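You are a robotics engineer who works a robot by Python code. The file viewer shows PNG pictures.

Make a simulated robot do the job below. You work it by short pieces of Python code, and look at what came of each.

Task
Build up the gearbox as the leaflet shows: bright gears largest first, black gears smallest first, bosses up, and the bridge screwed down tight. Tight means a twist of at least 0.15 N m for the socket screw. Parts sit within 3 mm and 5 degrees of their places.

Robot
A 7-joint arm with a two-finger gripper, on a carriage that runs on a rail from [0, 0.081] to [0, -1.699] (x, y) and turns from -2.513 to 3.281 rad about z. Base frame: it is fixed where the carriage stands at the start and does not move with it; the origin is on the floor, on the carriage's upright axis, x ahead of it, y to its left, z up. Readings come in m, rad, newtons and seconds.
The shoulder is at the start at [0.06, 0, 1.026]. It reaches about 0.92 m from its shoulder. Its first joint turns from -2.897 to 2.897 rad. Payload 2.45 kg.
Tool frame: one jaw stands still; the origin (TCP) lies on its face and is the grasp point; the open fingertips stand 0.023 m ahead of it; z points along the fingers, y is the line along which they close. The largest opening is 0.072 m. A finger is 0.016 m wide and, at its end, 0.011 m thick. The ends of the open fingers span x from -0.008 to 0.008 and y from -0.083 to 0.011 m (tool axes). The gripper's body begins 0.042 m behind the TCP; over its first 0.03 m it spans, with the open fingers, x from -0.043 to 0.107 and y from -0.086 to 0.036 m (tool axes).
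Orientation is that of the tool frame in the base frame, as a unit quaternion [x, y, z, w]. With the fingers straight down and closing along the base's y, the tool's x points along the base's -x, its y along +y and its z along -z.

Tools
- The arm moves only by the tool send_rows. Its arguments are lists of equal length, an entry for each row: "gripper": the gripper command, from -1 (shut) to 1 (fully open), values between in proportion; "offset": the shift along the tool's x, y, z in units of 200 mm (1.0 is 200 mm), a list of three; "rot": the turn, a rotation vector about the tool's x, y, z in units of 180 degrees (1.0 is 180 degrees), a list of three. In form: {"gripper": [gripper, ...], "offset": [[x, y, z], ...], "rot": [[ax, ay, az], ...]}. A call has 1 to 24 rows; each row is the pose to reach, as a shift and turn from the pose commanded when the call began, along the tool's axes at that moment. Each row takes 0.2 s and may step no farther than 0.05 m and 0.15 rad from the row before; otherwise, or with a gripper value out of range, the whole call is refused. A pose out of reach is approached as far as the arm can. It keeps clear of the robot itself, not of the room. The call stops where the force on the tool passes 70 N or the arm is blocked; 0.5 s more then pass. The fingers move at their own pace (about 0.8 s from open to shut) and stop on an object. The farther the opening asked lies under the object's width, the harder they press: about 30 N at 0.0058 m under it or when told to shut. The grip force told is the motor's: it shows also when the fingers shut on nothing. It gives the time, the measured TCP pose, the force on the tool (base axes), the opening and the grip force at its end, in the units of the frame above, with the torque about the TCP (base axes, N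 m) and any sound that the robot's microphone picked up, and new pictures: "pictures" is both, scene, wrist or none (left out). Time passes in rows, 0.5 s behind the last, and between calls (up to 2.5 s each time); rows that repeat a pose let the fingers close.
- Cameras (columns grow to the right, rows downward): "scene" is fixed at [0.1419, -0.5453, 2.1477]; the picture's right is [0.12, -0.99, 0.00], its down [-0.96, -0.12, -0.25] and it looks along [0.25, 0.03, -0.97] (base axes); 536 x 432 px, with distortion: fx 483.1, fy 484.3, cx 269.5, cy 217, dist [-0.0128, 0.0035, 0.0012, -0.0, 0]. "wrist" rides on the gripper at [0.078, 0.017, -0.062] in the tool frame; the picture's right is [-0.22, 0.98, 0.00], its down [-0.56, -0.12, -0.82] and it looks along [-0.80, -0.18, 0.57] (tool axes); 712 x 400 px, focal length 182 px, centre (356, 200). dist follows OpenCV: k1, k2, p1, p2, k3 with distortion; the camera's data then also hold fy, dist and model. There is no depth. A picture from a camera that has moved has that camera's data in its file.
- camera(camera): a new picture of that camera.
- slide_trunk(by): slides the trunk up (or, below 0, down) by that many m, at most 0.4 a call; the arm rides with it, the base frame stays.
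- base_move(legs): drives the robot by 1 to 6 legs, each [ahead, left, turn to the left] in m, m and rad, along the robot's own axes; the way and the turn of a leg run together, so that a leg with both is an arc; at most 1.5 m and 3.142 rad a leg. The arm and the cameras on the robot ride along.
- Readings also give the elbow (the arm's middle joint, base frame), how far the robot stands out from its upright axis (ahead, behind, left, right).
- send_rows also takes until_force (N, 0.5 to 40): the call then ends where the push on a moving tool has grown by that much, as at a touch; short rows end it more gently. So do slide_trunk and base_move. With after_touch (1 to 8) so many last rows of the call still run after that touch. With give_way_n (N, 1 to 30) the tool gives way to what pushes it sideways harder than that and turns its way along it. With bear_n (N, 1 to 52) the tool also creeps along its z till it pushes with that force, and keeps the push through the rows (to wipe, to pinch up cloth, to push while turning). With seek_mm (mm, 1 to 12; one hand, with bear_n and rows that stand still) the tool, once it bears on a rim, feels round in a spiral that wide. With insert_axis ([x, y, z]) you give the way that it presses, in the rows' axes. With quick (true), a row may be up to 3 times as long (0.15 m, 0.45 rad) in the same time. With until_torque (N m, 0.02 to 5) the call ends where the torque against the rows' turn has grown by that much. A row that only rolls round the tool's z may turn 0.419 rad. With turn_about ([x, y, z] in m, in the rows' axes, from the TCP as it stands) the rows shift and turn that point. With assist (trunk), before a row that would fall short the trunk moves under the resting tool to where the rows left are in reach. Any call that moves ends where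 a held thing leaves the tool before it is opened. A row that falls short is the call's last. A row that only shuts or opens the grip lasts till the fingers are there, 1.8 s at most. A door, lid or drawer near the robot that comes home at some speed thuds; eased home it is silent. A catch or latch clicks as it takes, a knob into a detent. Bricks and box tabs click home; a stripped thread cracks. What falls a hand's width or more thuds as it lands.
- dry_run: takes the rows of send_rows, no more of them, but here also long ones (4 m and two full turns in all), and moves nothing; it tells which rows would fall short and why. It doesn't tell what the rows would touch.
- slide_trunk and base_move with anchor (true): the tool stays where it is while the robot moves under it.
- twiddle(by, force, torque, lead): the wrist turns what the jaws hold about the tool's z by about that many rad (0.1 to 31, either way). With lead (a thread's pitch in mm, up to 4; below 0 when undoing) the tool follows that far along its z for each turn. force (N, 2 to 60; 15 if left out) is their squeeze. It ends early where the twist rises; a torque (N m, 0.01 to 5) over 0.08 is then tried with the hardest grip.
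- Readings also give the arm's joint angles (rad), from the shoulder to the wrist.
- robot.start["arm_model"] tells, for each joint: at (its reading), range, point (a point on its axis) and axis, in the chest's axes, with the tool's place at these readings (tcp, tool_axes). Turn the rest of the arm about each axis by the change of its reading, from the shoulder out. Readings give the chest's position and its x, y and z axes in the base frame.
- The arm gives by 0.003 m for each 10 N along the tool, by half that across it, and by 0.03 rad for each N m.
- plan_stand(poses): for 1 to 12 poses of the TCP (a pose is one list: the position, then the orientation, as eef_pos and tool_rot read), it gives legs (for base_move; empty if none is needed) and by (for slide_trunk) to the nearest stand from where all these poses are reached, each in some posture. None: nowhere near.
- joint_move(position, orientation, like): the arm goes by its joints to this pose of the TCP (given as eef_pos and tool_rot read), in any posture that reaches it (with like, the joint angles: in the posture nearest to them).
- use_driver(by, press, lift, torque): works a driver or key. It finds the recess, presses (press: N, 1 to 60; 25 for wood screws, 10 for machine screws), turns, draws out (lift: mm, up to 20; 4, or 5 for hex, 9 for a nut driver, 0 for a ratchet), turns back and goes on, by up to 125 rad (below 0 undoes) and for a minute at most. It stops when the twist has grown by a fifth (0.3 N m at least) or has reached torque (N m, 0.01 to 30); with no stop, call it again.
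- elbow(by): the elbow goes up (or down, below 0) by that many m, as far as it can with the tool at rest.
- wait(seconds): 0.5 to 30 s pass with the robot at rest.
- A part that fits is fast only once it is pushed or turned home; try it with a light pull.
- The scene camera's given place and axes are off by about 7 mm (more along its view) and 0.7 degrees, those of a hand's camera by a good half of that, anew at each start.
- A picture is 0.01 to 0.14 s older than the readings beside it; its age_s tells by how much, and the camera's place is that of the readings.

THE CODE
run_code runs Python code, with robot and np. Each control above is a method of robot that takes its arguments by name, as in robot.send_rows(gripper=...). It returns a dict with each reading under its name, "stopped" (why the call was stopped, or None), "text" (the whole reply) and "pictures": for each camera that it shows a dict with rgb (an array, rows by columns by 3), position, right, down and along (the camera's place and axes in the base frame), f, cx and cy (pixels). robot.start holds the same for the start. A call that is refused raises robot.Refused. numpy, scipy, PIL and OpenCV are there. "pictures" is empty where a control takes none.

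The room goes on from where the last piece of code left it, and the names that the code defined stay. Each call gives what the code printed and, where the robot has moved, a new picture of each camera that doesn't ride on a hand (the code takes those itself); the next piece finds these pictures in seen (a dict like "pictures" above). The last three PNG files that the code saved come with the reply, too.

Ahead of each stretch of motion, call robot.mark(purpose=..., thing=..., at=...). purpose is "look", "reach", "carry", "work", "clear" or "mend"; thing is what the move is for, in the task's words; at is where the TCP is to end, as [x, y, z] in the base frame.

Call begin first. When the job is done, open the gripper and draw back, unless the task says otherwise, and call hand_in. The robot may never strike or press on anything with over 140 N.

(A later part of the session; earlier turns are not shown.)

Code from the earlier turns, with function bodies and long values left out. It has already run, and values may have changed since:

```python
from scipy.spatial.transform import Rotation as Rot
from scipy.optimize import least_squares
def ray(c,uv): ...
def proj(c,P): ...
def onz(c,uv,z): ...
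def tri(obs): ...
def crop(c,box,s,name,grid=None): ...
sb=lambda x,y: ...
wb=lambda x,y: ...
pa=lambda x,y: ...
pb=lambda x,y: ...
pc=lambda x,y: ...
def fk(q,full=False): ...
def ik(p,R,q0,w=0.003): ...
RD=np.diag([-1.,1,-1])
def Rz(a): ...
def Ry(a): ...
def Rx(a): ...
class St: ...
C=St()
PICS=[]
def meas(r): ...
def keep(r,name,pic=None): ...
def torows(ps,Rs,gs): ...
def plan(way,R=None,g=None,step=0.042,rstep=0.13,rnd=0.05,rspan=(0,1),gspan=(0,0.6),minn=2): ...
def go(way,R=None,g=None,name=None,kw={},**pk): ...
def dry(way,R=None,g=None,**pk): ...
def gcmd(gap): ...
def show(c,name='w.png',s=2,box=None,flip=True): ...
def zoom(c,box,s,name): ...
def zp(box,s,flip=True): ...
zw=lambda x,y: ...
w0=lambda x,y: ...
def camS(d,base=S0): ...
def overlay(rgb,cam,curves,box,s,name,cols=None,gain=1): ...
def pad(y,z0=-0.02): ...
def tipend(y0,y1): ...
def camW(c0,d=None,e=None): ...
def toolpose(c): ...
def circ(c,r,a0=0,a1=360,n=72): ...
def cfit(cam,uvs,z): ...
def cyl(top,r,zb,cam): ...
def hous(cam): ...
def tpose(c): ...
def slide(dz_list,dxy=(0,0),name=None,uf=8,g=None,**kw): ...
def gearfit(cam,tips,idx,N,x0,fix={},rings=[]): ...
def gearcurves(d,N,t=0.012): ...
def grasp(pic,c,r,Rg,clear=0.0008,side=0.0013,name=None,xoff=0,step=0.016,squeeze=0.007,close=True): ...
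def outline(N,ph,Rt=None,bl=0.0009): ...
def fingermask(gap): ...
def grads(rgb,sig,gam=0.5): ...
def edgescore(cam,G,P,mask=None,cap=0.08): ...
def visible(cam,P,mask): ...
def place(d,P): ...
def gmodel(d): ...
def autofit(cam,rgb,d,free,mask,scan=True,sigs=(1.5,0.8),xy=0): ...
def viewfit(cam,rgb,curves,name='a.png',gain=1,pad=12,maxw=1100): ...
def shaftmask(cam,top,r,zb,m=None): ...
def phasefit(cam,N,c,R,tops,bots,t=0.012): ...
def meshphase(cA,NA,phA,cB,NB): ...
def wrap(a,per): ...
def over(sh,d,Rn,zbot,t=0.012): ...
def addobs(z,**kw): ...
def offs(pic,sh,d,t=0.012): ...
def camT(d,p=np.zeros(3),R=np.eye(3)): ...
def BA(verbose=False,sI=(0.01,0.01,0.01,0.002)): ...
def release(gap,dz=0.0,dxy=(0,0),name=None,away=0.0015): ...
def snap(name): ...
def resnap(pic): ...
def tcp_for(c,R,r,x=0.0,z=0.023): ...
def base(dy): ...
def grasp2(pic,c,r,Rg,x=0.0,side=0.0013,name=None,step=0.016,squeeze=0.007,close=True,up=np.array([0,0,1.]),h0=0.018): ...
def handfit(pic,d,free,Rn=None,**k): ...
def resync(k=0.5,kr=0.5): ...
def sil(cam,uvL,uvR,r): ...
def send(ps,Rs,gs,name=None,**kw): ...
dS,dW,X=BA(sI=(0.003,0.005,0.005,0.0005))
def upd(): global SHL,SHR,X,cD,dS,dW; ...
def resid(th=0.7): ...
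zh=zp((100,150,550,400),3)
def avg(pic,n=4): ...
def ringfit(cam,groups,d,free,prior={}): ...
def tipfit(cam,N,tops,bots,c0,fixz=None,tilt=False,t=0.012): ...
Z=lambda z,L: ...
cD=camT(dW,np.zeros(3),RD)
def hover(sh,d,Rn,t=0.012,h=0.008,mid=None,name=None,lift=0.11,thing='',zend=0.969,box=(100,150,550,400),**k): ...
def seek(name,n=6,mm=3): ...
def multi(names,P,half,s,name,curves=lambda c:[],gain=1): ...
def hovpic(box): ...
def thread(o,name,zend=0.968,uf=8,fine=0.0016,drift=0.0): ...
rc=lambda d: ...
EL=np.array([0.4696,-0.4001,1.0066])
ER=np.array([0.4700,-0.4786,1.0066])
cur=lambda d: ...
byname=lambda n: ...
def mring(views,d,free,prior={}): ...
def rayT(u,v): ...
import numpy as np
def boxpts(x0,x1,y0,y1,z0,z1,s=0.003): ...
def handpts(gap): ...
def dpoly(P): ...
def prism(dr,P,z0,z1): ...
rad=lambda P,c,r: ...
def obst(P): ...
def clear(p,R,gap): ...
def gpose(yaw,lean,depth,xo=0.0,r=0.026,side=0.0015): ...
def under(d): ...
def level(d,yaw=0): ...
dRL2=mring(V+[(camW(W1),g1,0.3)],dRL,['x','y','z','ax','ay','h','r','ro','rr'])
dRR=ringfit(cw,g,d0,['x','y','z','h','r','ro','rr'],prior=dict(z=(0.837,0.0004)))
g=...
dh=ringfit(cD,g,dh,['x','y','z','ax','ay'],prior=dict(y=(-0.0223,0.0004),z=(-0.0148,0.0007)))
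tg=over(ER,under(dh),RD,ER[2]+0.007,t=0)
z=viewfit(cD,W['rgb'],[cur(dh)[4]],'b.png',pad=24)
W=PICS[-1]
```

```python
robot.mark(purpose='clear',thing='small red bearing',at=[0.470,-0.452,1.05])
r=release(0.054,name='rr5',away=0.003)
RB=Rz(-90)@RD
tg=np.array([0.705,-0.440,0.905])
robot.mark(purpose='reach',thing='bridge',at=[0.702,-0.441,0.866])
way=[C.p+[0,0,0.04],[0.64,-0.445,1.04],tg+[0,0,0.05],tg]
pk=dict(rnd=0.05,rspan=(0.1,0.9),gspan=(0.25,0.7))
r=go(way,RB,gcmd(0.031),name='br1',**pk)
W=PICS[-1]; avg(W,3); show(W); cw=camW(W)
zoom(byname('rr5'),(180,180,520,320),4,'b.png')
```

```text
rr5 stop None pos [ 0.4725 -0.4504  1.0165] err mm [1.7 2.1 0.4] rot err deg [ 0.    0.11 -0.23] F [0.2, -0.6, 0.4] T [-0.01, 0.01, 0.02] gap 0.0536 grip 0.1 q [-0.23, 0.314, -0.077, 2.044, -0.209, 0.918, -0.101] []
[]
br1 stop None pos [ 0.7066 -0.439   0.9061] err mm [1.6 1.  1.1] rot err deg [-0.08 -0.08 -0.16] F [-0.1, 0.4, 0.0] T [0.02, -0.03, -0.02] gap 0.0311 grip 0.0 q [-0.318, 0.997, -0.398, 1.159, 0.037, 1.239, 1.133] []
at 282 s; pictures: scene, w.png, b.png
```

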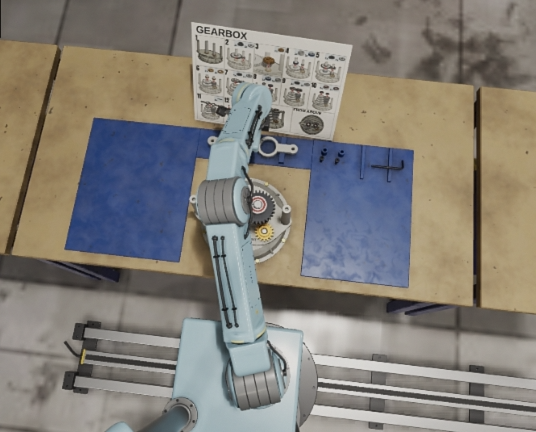

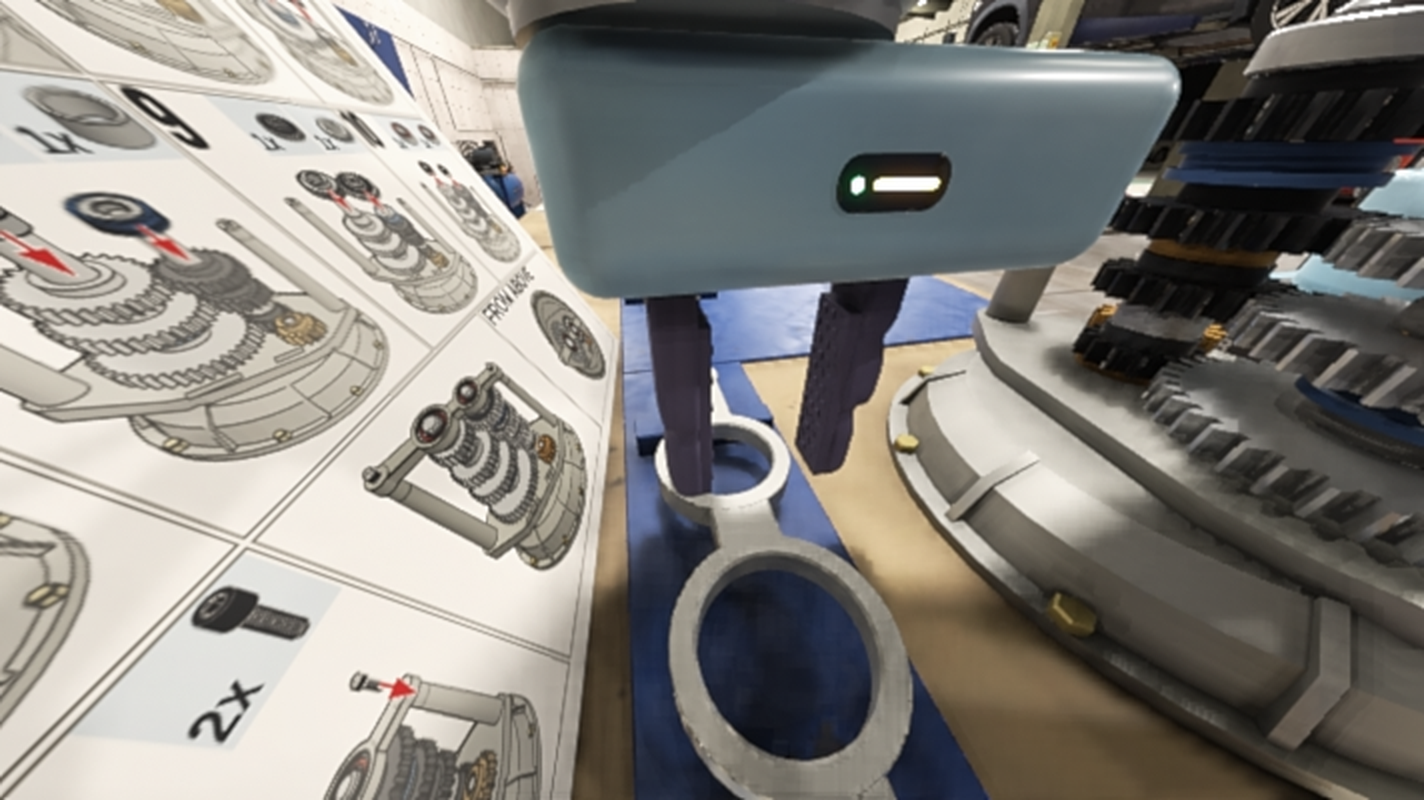

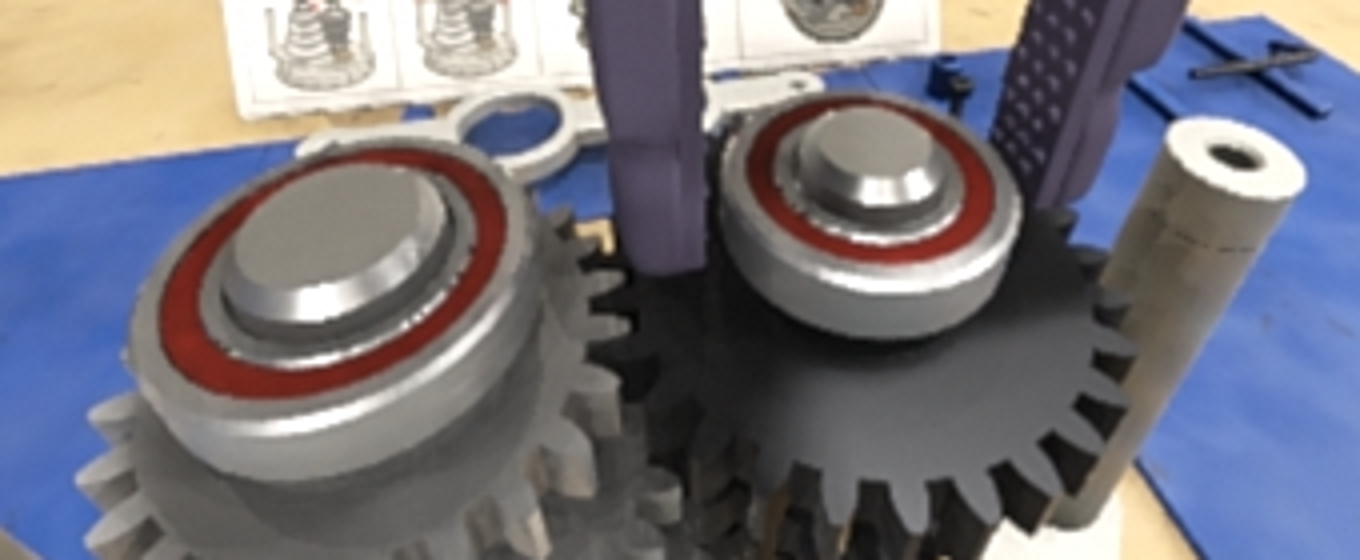

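```python
zoom(W,(320,255,470,400),7,'a.png'); zoom(W,(315,175,415,285),9,'b.png')
```

```text
at 282 s; pictures: a.png, b.png
```

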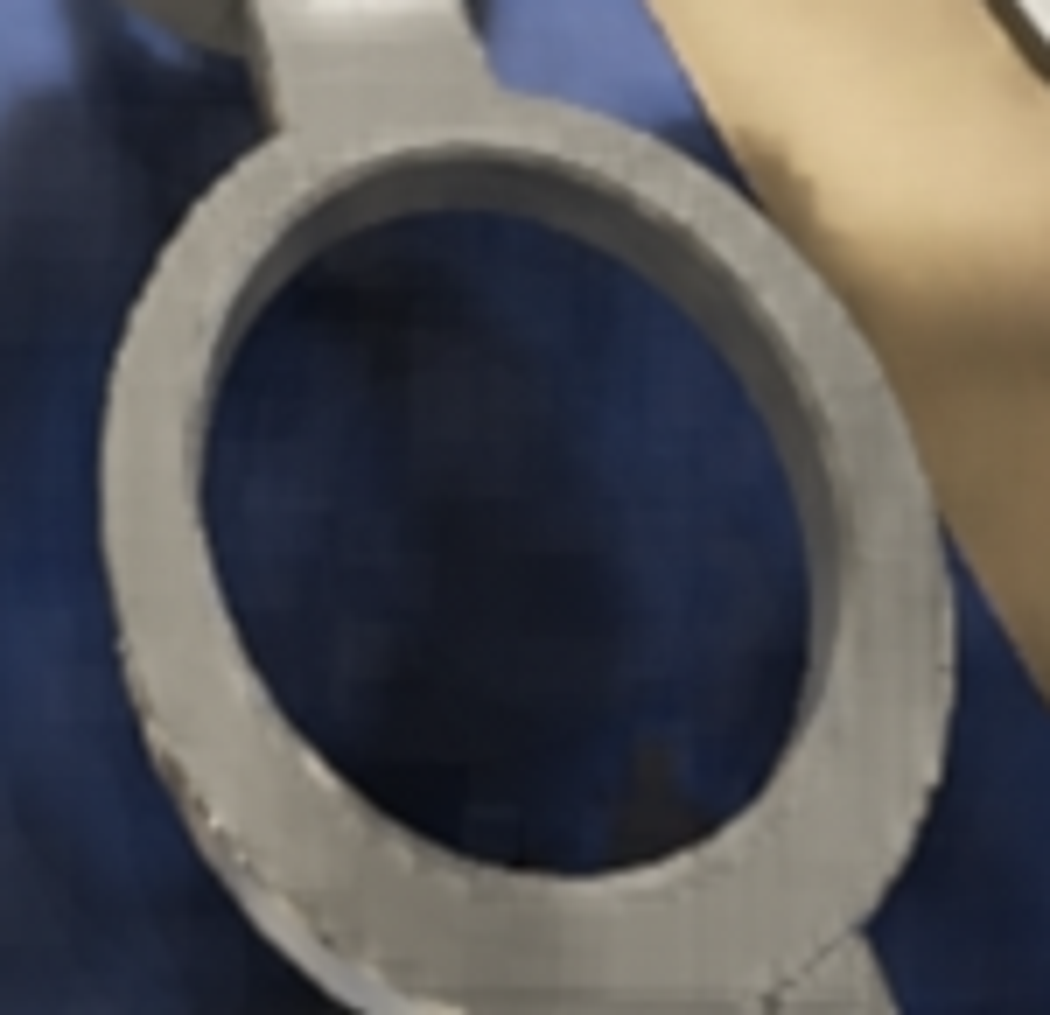

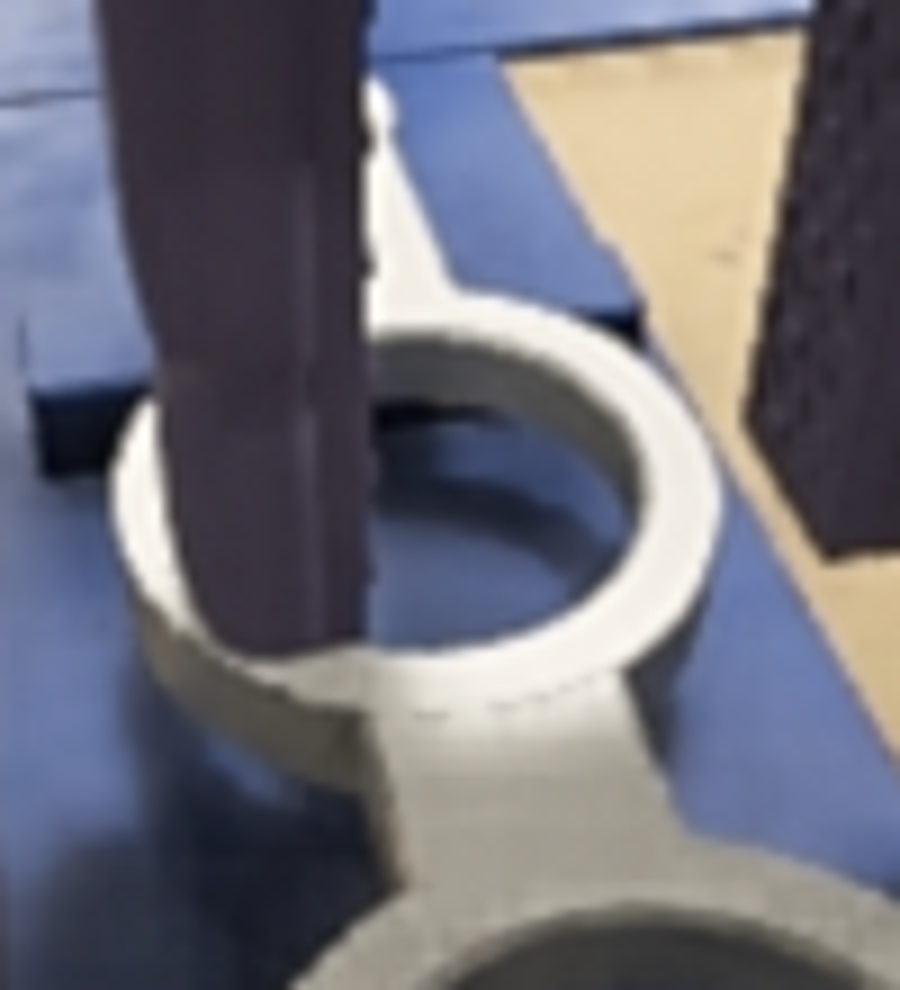

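```python
def bplace(d,P): return np.array([d['x'],d['y'],d['z']])+P@Rot.from_rotvec([d['ax'],d['ay'],0]).as_matrix().dot(Rz(np.degrees(d['az']))).T
def bcurve(d,k):
    n=361; e=0.039; t=np.linspace(-0.135,0.135,n)
    Cv={'oL':lambda:circ([0,e,0],d['RL'],n=n),'iL':lambda:circ([0,e,0],d['riL'],n=n),'iLb':lambda:circ([0,e,d['h']],d['riL'],n=n),'oLb':lambda:circ([0,e,d['h']],d['RL'],n=n),
        'oR':lambda:circ([0,-e,0],d['RR'],n=n),'iR':lambda:circ([0,-e,0],d['riR'],n=n),'iRb':lambda:circ([0,-e,d['h']],d['riR'],n=n),'oRb':lambda:circ([0,-e,d['h']],d['RR'],n=n),
        's+':lambda:np.c_[0*t+d['w'],t,0*t],'s-':lambda:np.c_[0*t-d['w'],t,0*t],
        'hL':lambda:circ([0,0.1251,0],0.0045,n=n),'hR':lambda:circ([0,-0.1117,0],0.0045,n=n)}
    return bplace(d,Cv[k]())
def bfit(views,d,free,prior={}):
    un=lambda v:{**d,**dict(zip(free,v))}
    def f(v):
        dd=un(v); r=[]
        for cam,groups in views:
          for k,uv in groups.items():
            P=bcurve(dd,k); ok=(P-cam['position'])@cam['along']>0.01; cv=proj(cam,P[ok]); uv=np.array(uv)
            j=np.linalg.norm(uv[:,None]-cv[None,1:-1],axis=2).argmin(1)+1; t=cv[j+1]-cv[j-1]; t/=np.linalg.norm(t,axis=1,keepdims=True); e=uv-cv[j]
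            r+=list((e[:,0]*t[:,1]-e[:,1]*t[:,0])/0.3)
        return np.r_[r,[(dd[k]-m)/s for k,(m,s) in prior.items()]]
    s=least_squares(f,[d[k] for k in free],x_scale=[0.01 if k in('ax','ay','az') else .001 for k in free],loss='soft_l1'); dd=un(s.x)
    print({k:round(float(v),4) for k,v in dd.items()},'sd',np.sqrt(np.diag(np.linalg.inv(s.jac.T@s.jac))),'rms',round(0.3*np.sqrt(np.mean(s.fun**2)),2)); return dd
za=zp((320,255,470,400),7); zb=zp((315,175,415,285),9)
gb1={'oL':Z(za,[(230,175),(150,280),(103,420),(105,560),(135,700),(560,100),(680,150),(790,255),(890,400),(950,570),(950,720),(910,850)]),
    'iL':Z(za,[(205,520),(240,650),(310,760),(400,840),(500,873),(600,878),(700,848),(780,770)]),
    'iLb':Z(za,[(250,310),(340,240),(460,208),(580,240),(690,325),(770,440),(808,570)]),
    'oR':Z(zb,[(110,490),(135,415),(500,297),(600,330),(685,405),(722,490),(700,575),(660,635),(250,680),(160,615)]),
    'iR':Z(zb,[(400,652),(480,645),(560,615),(620,560)]),'iRb':Z(zb,[(480,402),(560,432),(610,475)]),
    's+':Z(zb,[(378,730),(395,800),(410,870)]),'s-':Z(zb,[(630,705),(655,770),(678,820),(445,265),(405,170)])}
dBr=dict(x=0.690,y=-0.4393,z=0.852,az=0,ax=0,ay=0,h=-0.011,RL=0.0335,riL=0.0262,RR=0.0303,riR=0.0232,w=0.011)
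dBr=bfit([(cw,gb1)],dBr,['x','y','z','az','h','RL','riL','RR','riR','w'])
bc=lambda d,ks=('oL','iL','oR','iR','iLb','iRb'):[bcurve(d,k) for k in ks]
overlay(W['rgb'],cw,bc(dBr)+[bplace(dBr,np.array([[s*dBr['w'],-0.01,0],[s*dBr['w'],0.01,0]])) for s in(1,-1)],(310,175,480,400),4,'a.png')
yl=0.039-np.sqrt(dBr['RL']**2-dBr['w']**2); yr=-0.039+np.sqrt(dBr['RR']**2-dBr['w']**2); print(yl,yr)
```

```text
{'x': 0.6917, 'y': -0.4399, 'z': 0.8512, 'az': -0.0059, 'ax': 0.0, 'ay': 0.0, 'h': -0.0098, 'RL': 0.0337, 'riL': 0.026, 'RR': 0.031, 'riR': 0.0235, 'w': 0.0112} sd [0.0001 0.0002 0.0003 0.0019 0.0004 0.0001 0.0001 0.0001 0.0002 0.0001] rms 0.41
0.007200538648957179 -0.010106165654144766
at 282 s; pictures: a.png
```

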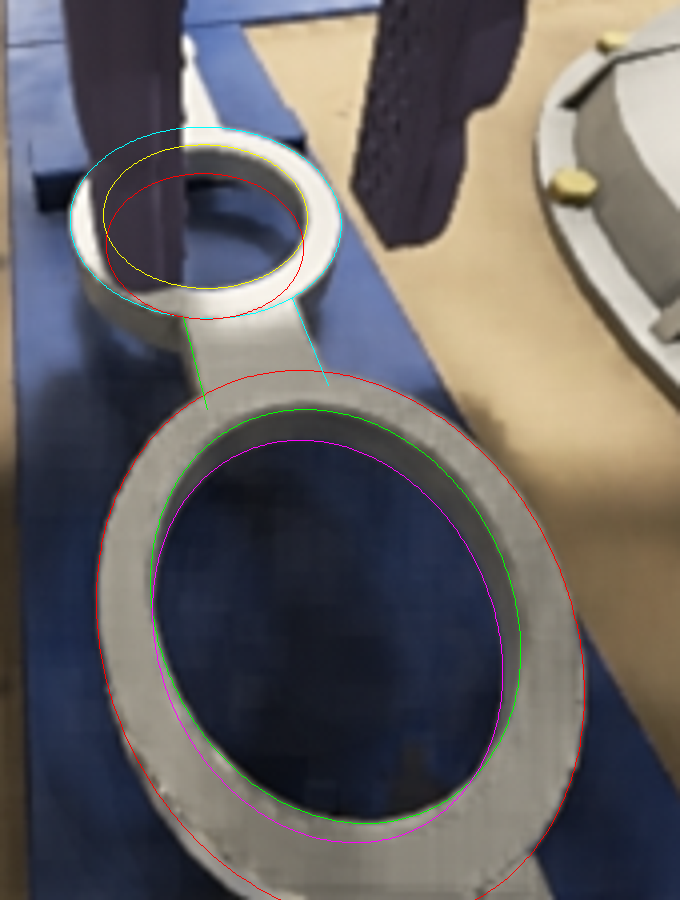

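```python
Rg=Rz(-90+np.degrees(dBr['az']))@RD
c=bplace(dBr,np.array([[0,-0.00145,-0.013]]))[0]
p0,R0=tpose(W); tg=tcp_for(c,Rg,0.0112+0.0035)+(W['cp']-p0); print(tg,C.p)
ps=[tg+[0,0,h] for h in (0.032,0.020,0.012,0.006,0.002,0.0)]
r=send(ps,[Rg]*len(ps),[gcmd(0.031)]*len(ps),'br2',until_force=4)
W=PICS[-1]; avg(W,3); cw=camW(W); show(W)
overlay(W['rgb'],cw,bc(dBr),(270,160,500,400),4,'a.png')
```

```text
[ 0.7055 -0.4421  0.8604] [ 0.705 -0.44   0.905]
br2 stop None pos [ 0.7056 -0.4408  0.8609] err mm [0.1 1.3 0.5] rot err deg [-0.08 -0.08  0.34] F [-0.1, -0.4, -0.5] T [-0.04, -0.01, -0.02] gap 0.0311 grip 0.0 q [-0.309, 1.056, -0.38, 1.18, 0.086, 1.143, 1.147] []
at 284 s; pictures: scene, w.png, a.png
```

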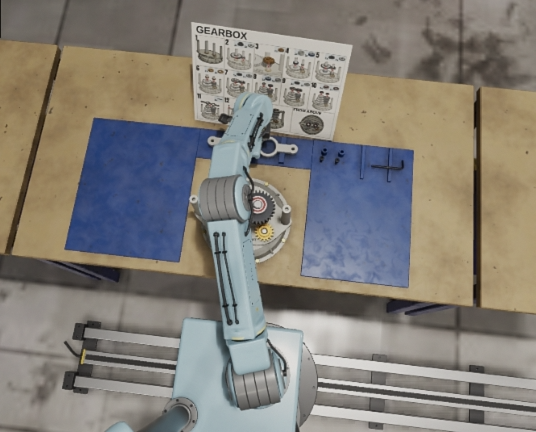

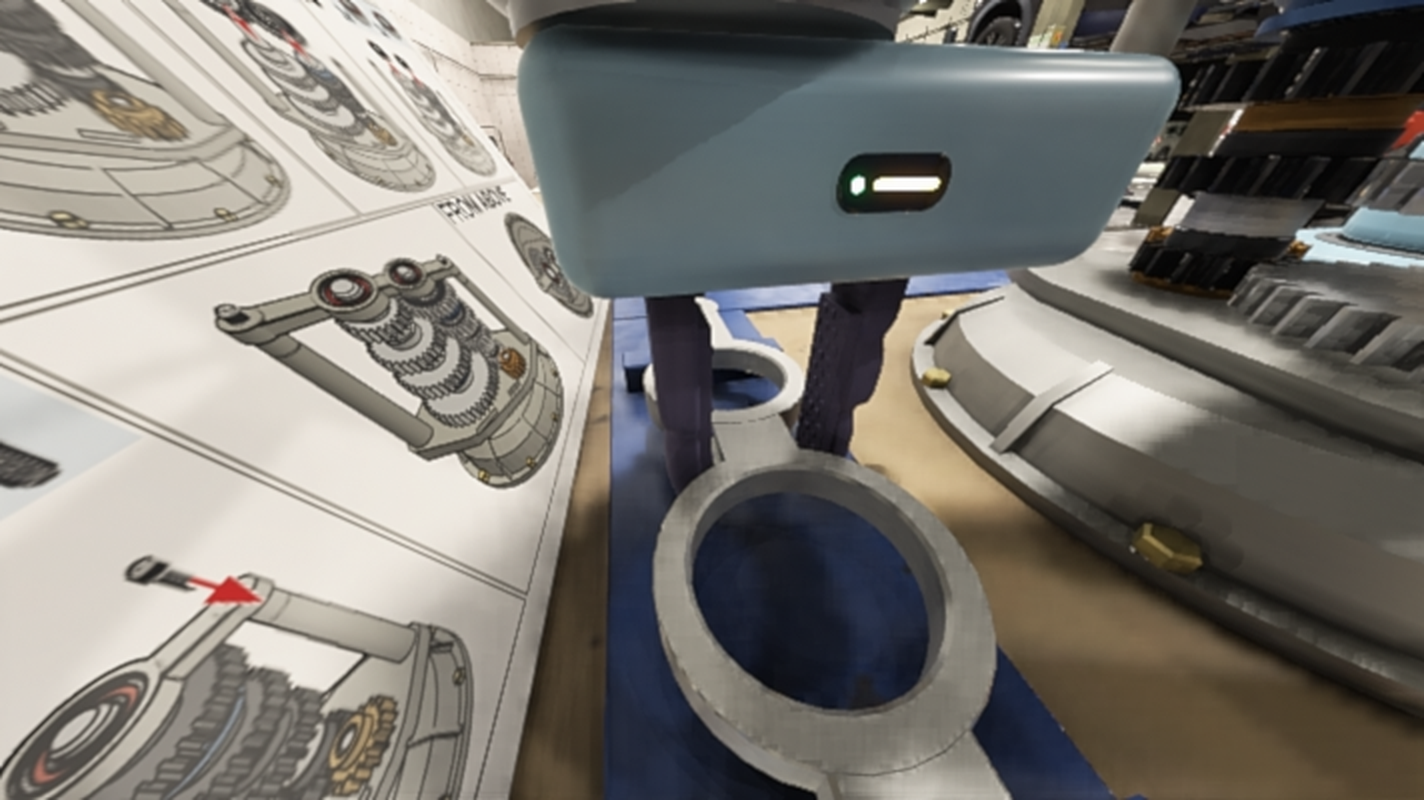

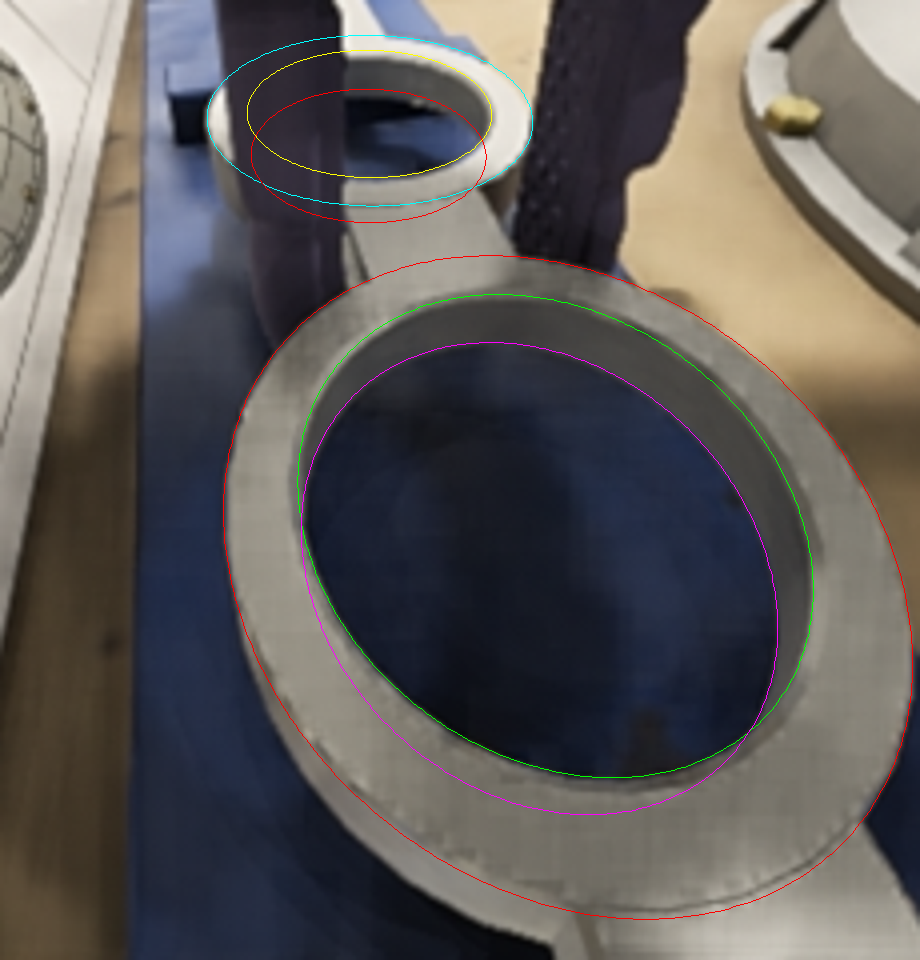

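```python
t2=C.p-Rg[:,1]*0.0027
r=send([t2,t2,t2],[Rg]*3,[gcmd(0.025),-1,-1],'br3')
W=PICS[-1]; avg(W,2)
zoom(W,(310,140,510,400),4,'a.png')
print(tpose(W)[0])
```

```text
br3 stop None pos [ 0.7038 -0.4413  0.8599] err mm [ 1.   0.8 -0.5] rot err deg [-0.16  0.    0.34] F [-0.2, -0.2, 0.0] T [0.01, -0.04, 0.02] gap 0.0236 grip 30.0 q [-0.311, 1.051, -0.38, 1.192, 0.089, 1.134, 1.148] ['mean force: [-0.01, -0.57, 0.04]']
[ 0.7032 -0.4415  0.8603]
at 285 s; pictures: scene, a.png
```

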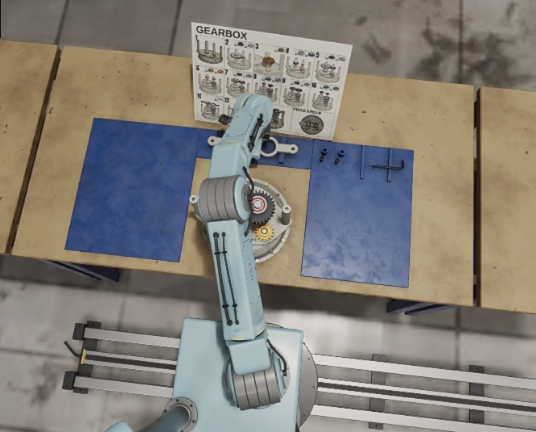

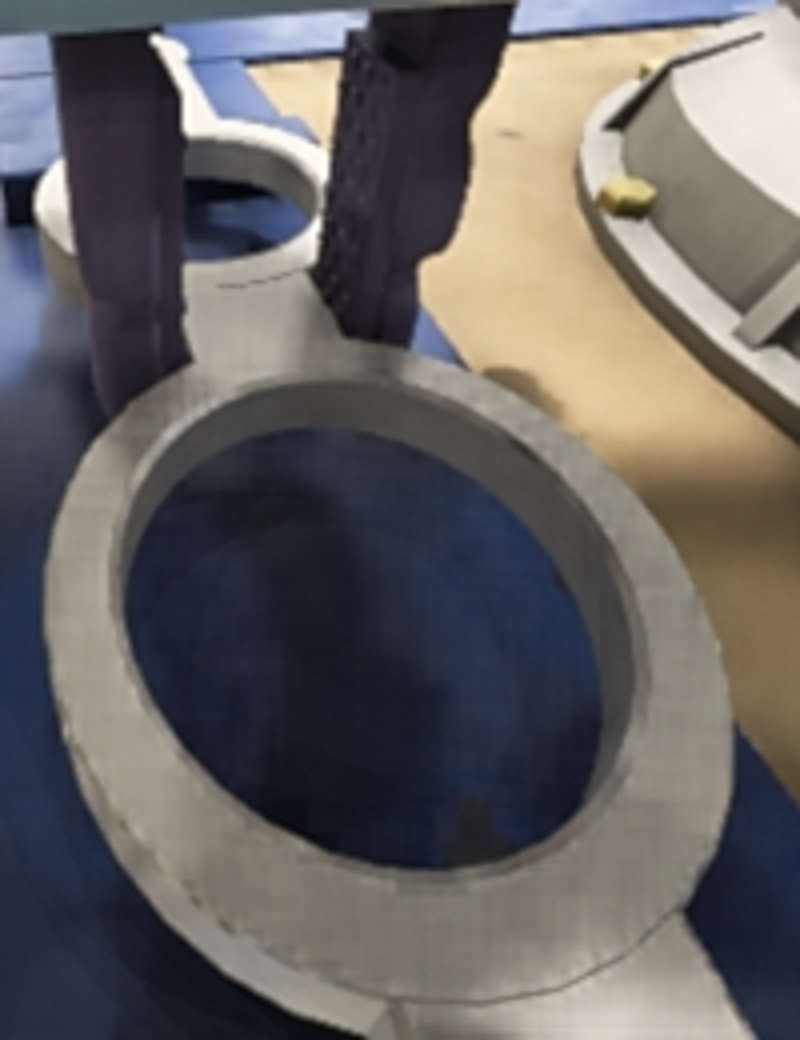

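```python
p0,R0=tpose(W)
oT=R0.T@(np.array([dBr['x'],dBr['y'],dBr['z']])-p0); oT[1]=-0.0118; print(oT)
Rn=Rz(-90+0.1)@RD
mid=(EL+ER)/2
tg=np.array([mid[0],mid[1],1.0085+0.0105])-Rn@oT; print(tg)
robot.mark(purpose='carry',thing='bridge',at=[float(tg[0]),float(tg[1]),1.010])
C.g=-1.
r=go([C.p+[-0.004,0,0.10],[0.63,-0.441,1.05],tg+[0,0,0.024],tg],Rn,name='br4',rnd=0.05,step=0.036)
W=PICS[-1]; avg(W,3); cw=camW(W); show(W)
p0,R0=tpose(W); o=p0+R0@oT
dB2=dict(dBr); dB2.update(x=o[0],y=o[1],z=o[2],az=0.002)
overlay(W['rgb'],cw,bc(dB2,('oL','iL','oR','iR'))+[circ(X['shL'],.0105),circ(X['shR'],.008),circ(X['postR'],.011)],(300,140,510,400),4,'a.png',cols=['red']*4+['lime']*3)
```

```text
[ 0.0016 -0.0118  0.0091]
[ 0.4816 -0.441   1.0281]
br4 stop None pos [ 0.4816 -0.441   1.0303] err mm [-0.  -0.   2.2] rot err deg [-0.16 -0.   -0.1 ] F [-0.8, -0.1, -1.8] T [-0.02, 0.01, 0.01] gap 0.0236 grip 29.9 q [-0.595, 0.349, -0.504, 1.986, -0.049, 0.998, 1.285] []
at 288 s; pictures: scene, w.png, a.png
```

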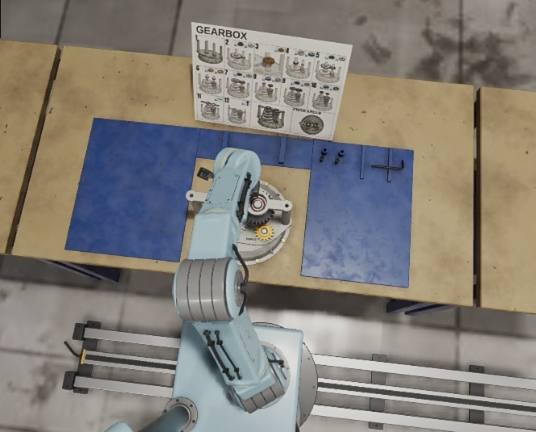

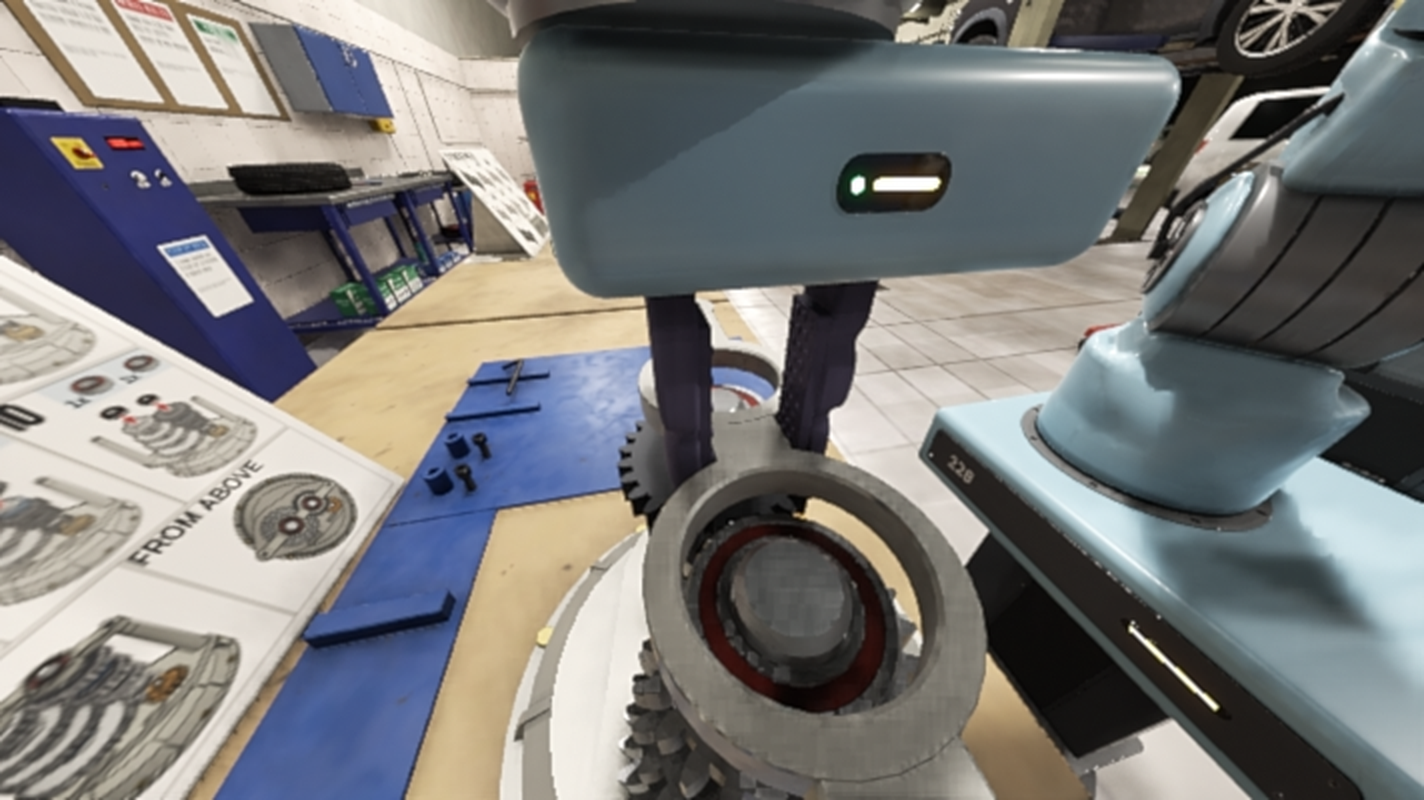

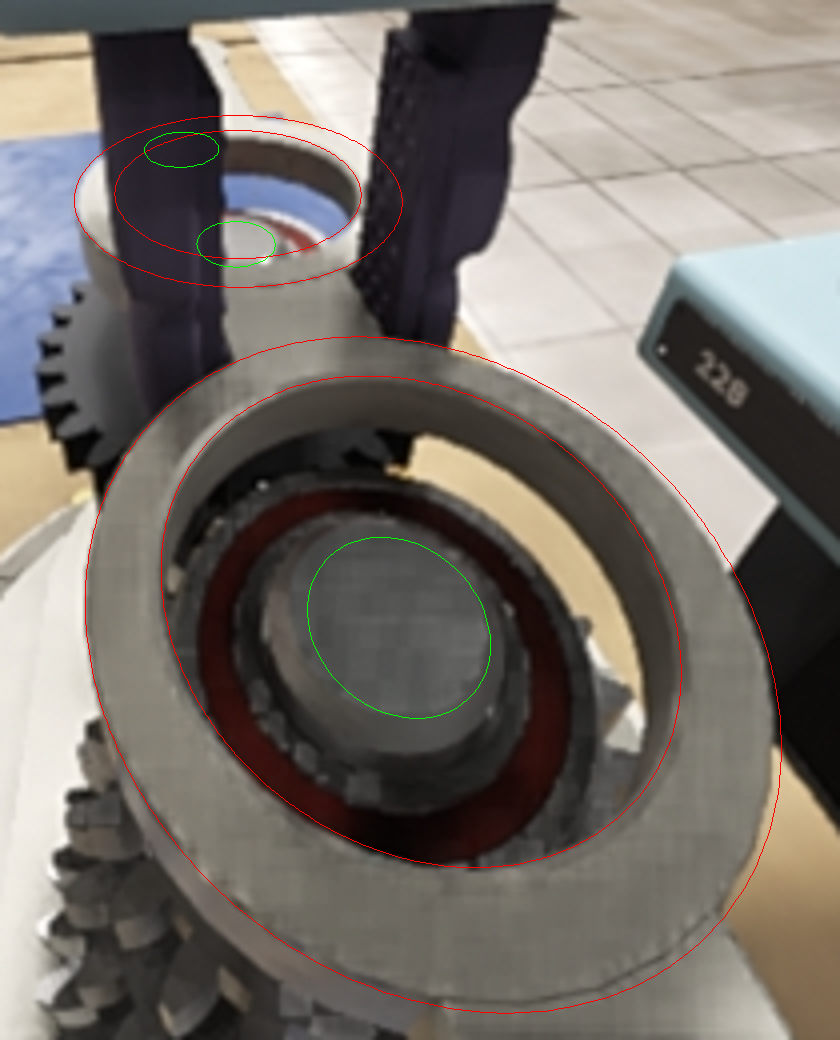

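```python
overlay(W['rgb'],cw,[],(315,215,500,400),6,'a.png',gain=1.6); overlay(W['rgb'],cw,[],(312,142,412,232),10,'b.png',gain=1.0)
```

```text
at 288 s; pictures: a.png, b.png
```

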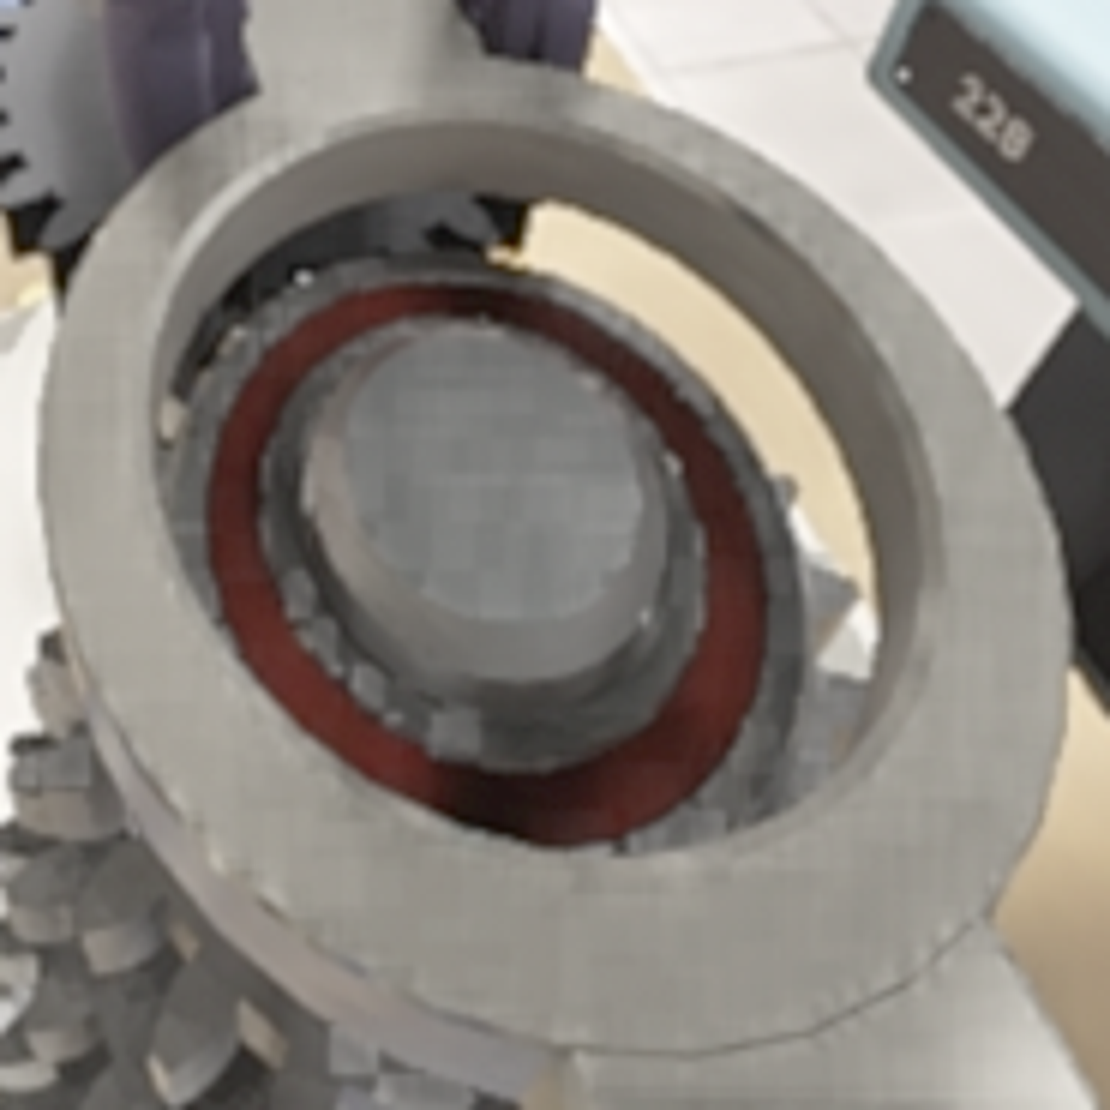

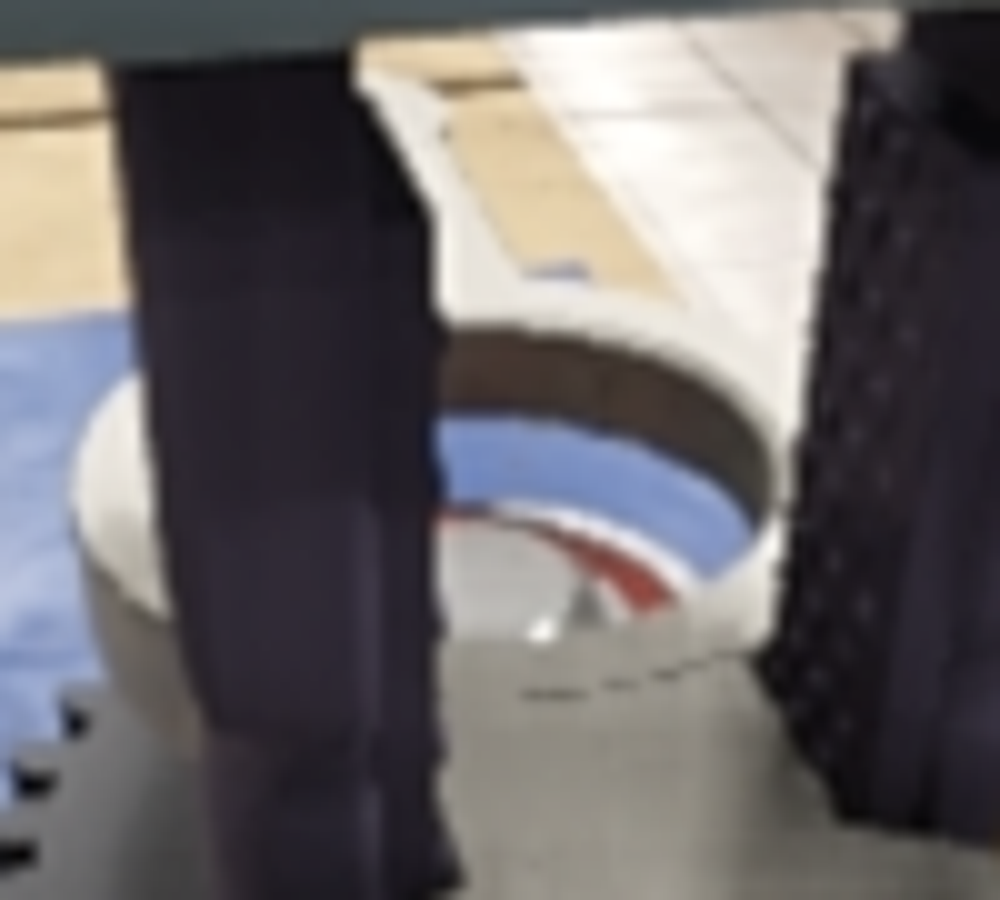

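```python
za=zp((315,215,500,400),6); zb=zp((312,142,412,232),10)
gb2={'oL':Z(za,[(170,145),(85,250),(45,390),(42,520),(620,88),(760,155),(880,255),(990,390),(1058,550),(1072,680),(1050,800),(1000,900)]),
    'iL':Z(za,[(165,510),(215,625),(300,730),(420,808),(540,848),(660,855),(760,825),(840,770)]),
    'iLb':Z(za,[(215,300),(300,228),(430,192),(560,203),(680,263),(790,375),(855,500),(880,630)]),
    'oR':Z(zb,[(70,490),(95,415),(130,375),(600,283),(680,305),(530,695),(620,685),(700,665)]),
    'iR':Z(zb,[(460,640),(560,634),(660,608),(740,560)]),'iRb':Z(zb,[(460,414),(560,420),(660,452),(735,505)]),
    's-':Z(zb,[(465,160),(490,215),(520,265)])}
dB3_=bfit([(cw,gb2)],dB2,['x','y','z','az','ax','ay','h'],prior=dict(ay=(0,0.01)))
gl=[('ro',0,Z(za,[(208,520),(225,420),(280,340),(370,290),(470,285),(580,320),(680,400),(745,510),(768,620),(745,730),(690,800),(620,838)])),
    ('rr',0,Z(za,[(258,500),(280,400),(350,335),(440,315),(700,530),(705,620),(670,705),(600,757),(520,773),(420,745),(330,675),(278,590)]))]
dl=dict(dRL2); dl.update(x=EL[0],y=EL[1],z=1.001,ax=0,ay=0)
dl=ringfit(cw,gl,dl,['x','y','z'])
eL=bplace(dB3_,np.array([[0,0.039,dB3_['h']],[0,-0.039,dB3_['h']]])); print(eL,EL,ER)
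print(onz(cw,zb(515,575),1.0066))
dr=dict(dRR); dr.update(x=ER[0],y=ER[1],z=1.001)
overlay(W['rgb'],cw,[cur(dr)[0],cur(dr)[4],circ(ER,.008)]+bc(dB3_,('oR','iR','iRb')),(312,142,412,232),10,'b.png')
```

```text
{'x': 0.4698, 'y': -0.4394, 'z': 1.0197, 'az': -0.0029, 'ax': -0.0011, 'ay': 0.0023, 'h': -0.0097, 'RL': 0.0337, 'riL': 0.026, 'RR': 0.031, 'riR': 0.0235, 'w': 0.0112} sd [0.0001 0.     0.0001 0.0017 0.002  0.0036 0.0002] rms 0.51
{'x': 0.4702, 'y': -0.401, 'z': 1.0014, 'ax': 0.0, 'ay': 0.0, 'h': -0.0112, 'ri': 0.014, 'r': 0.0259, 'ro': 0.0219, 'rr': 0.0176} sd [0.0001 0.0001 0.0002] rms px 0.53
[[ 0.4699 -0.4004  1.01  ]
 [ 0.4697 -0.4784  1.0101]] [ 0.4696 -0.4001  1.0066] [ 0.47   -0.4786  1.0066]
[[ 0.466  -0.4799  1.0066]]
at 288 s; pictures: b.png
```

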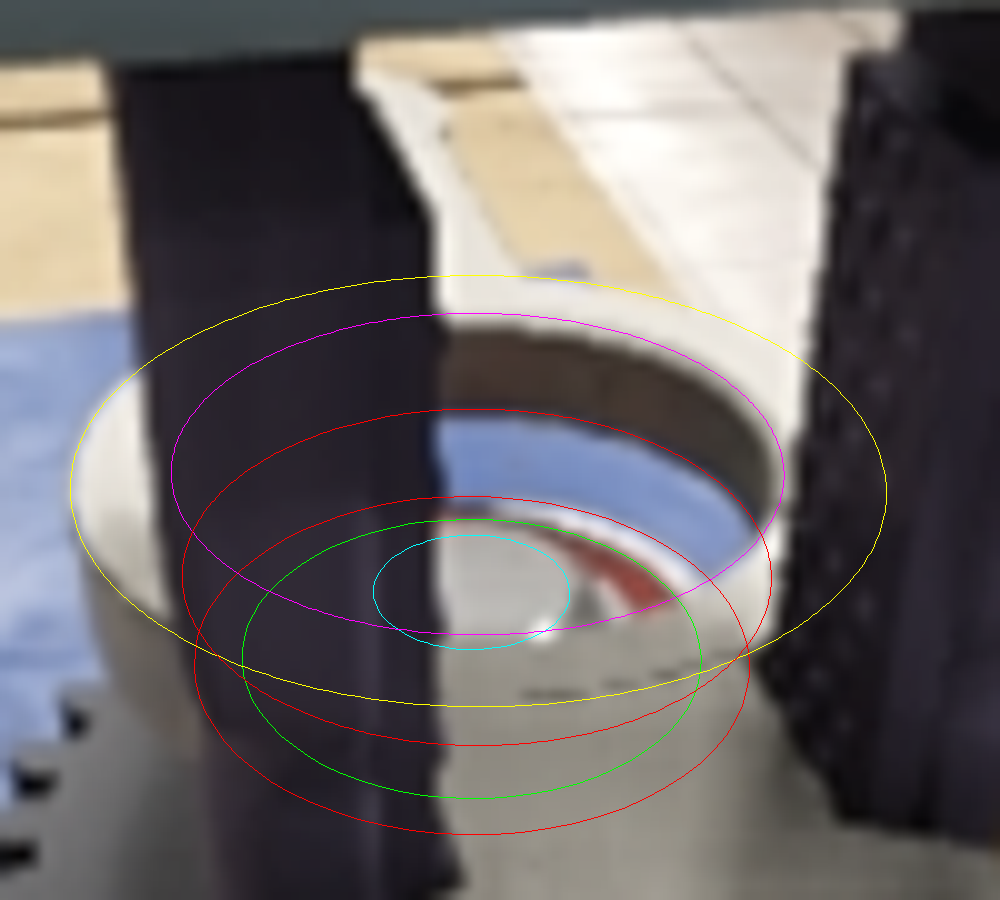

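```python
r=slide([0.003,0.006,0.008,0.0095,0.011,0.0125,0.014,0.016,0.018,0.020,0.022,0.024],dxy=(0.0003,-0.0005),name='br5',uf=8)
W=PICS[-1]; avg(W,2); show(W)
```

```text
br5 stop stopped in row 11: the force on the tool changed by as much as was asked; the commanded pose now lies on the row's line, as far along as the tool got pos [ 0.4822 -0.441   1.0123] err mm [0.3 0.5 8.2] rot err deg [-0.08 -0.08 -0.1 ] F [-1.1, 0.0, 1.2] T [-0.27, 0.04, -0.07] gap 0.0236 grip 29.8 q [-0.583, 0.377, -0.492, 2.009, -0.01, 0.946, 1.279] ["stopped in row 11: the force on the tool changed by as much as was asked; the commanded pose now lies on the row's line, as far along as the tool got"]
at 291 s; pictures: scene, w.png
```

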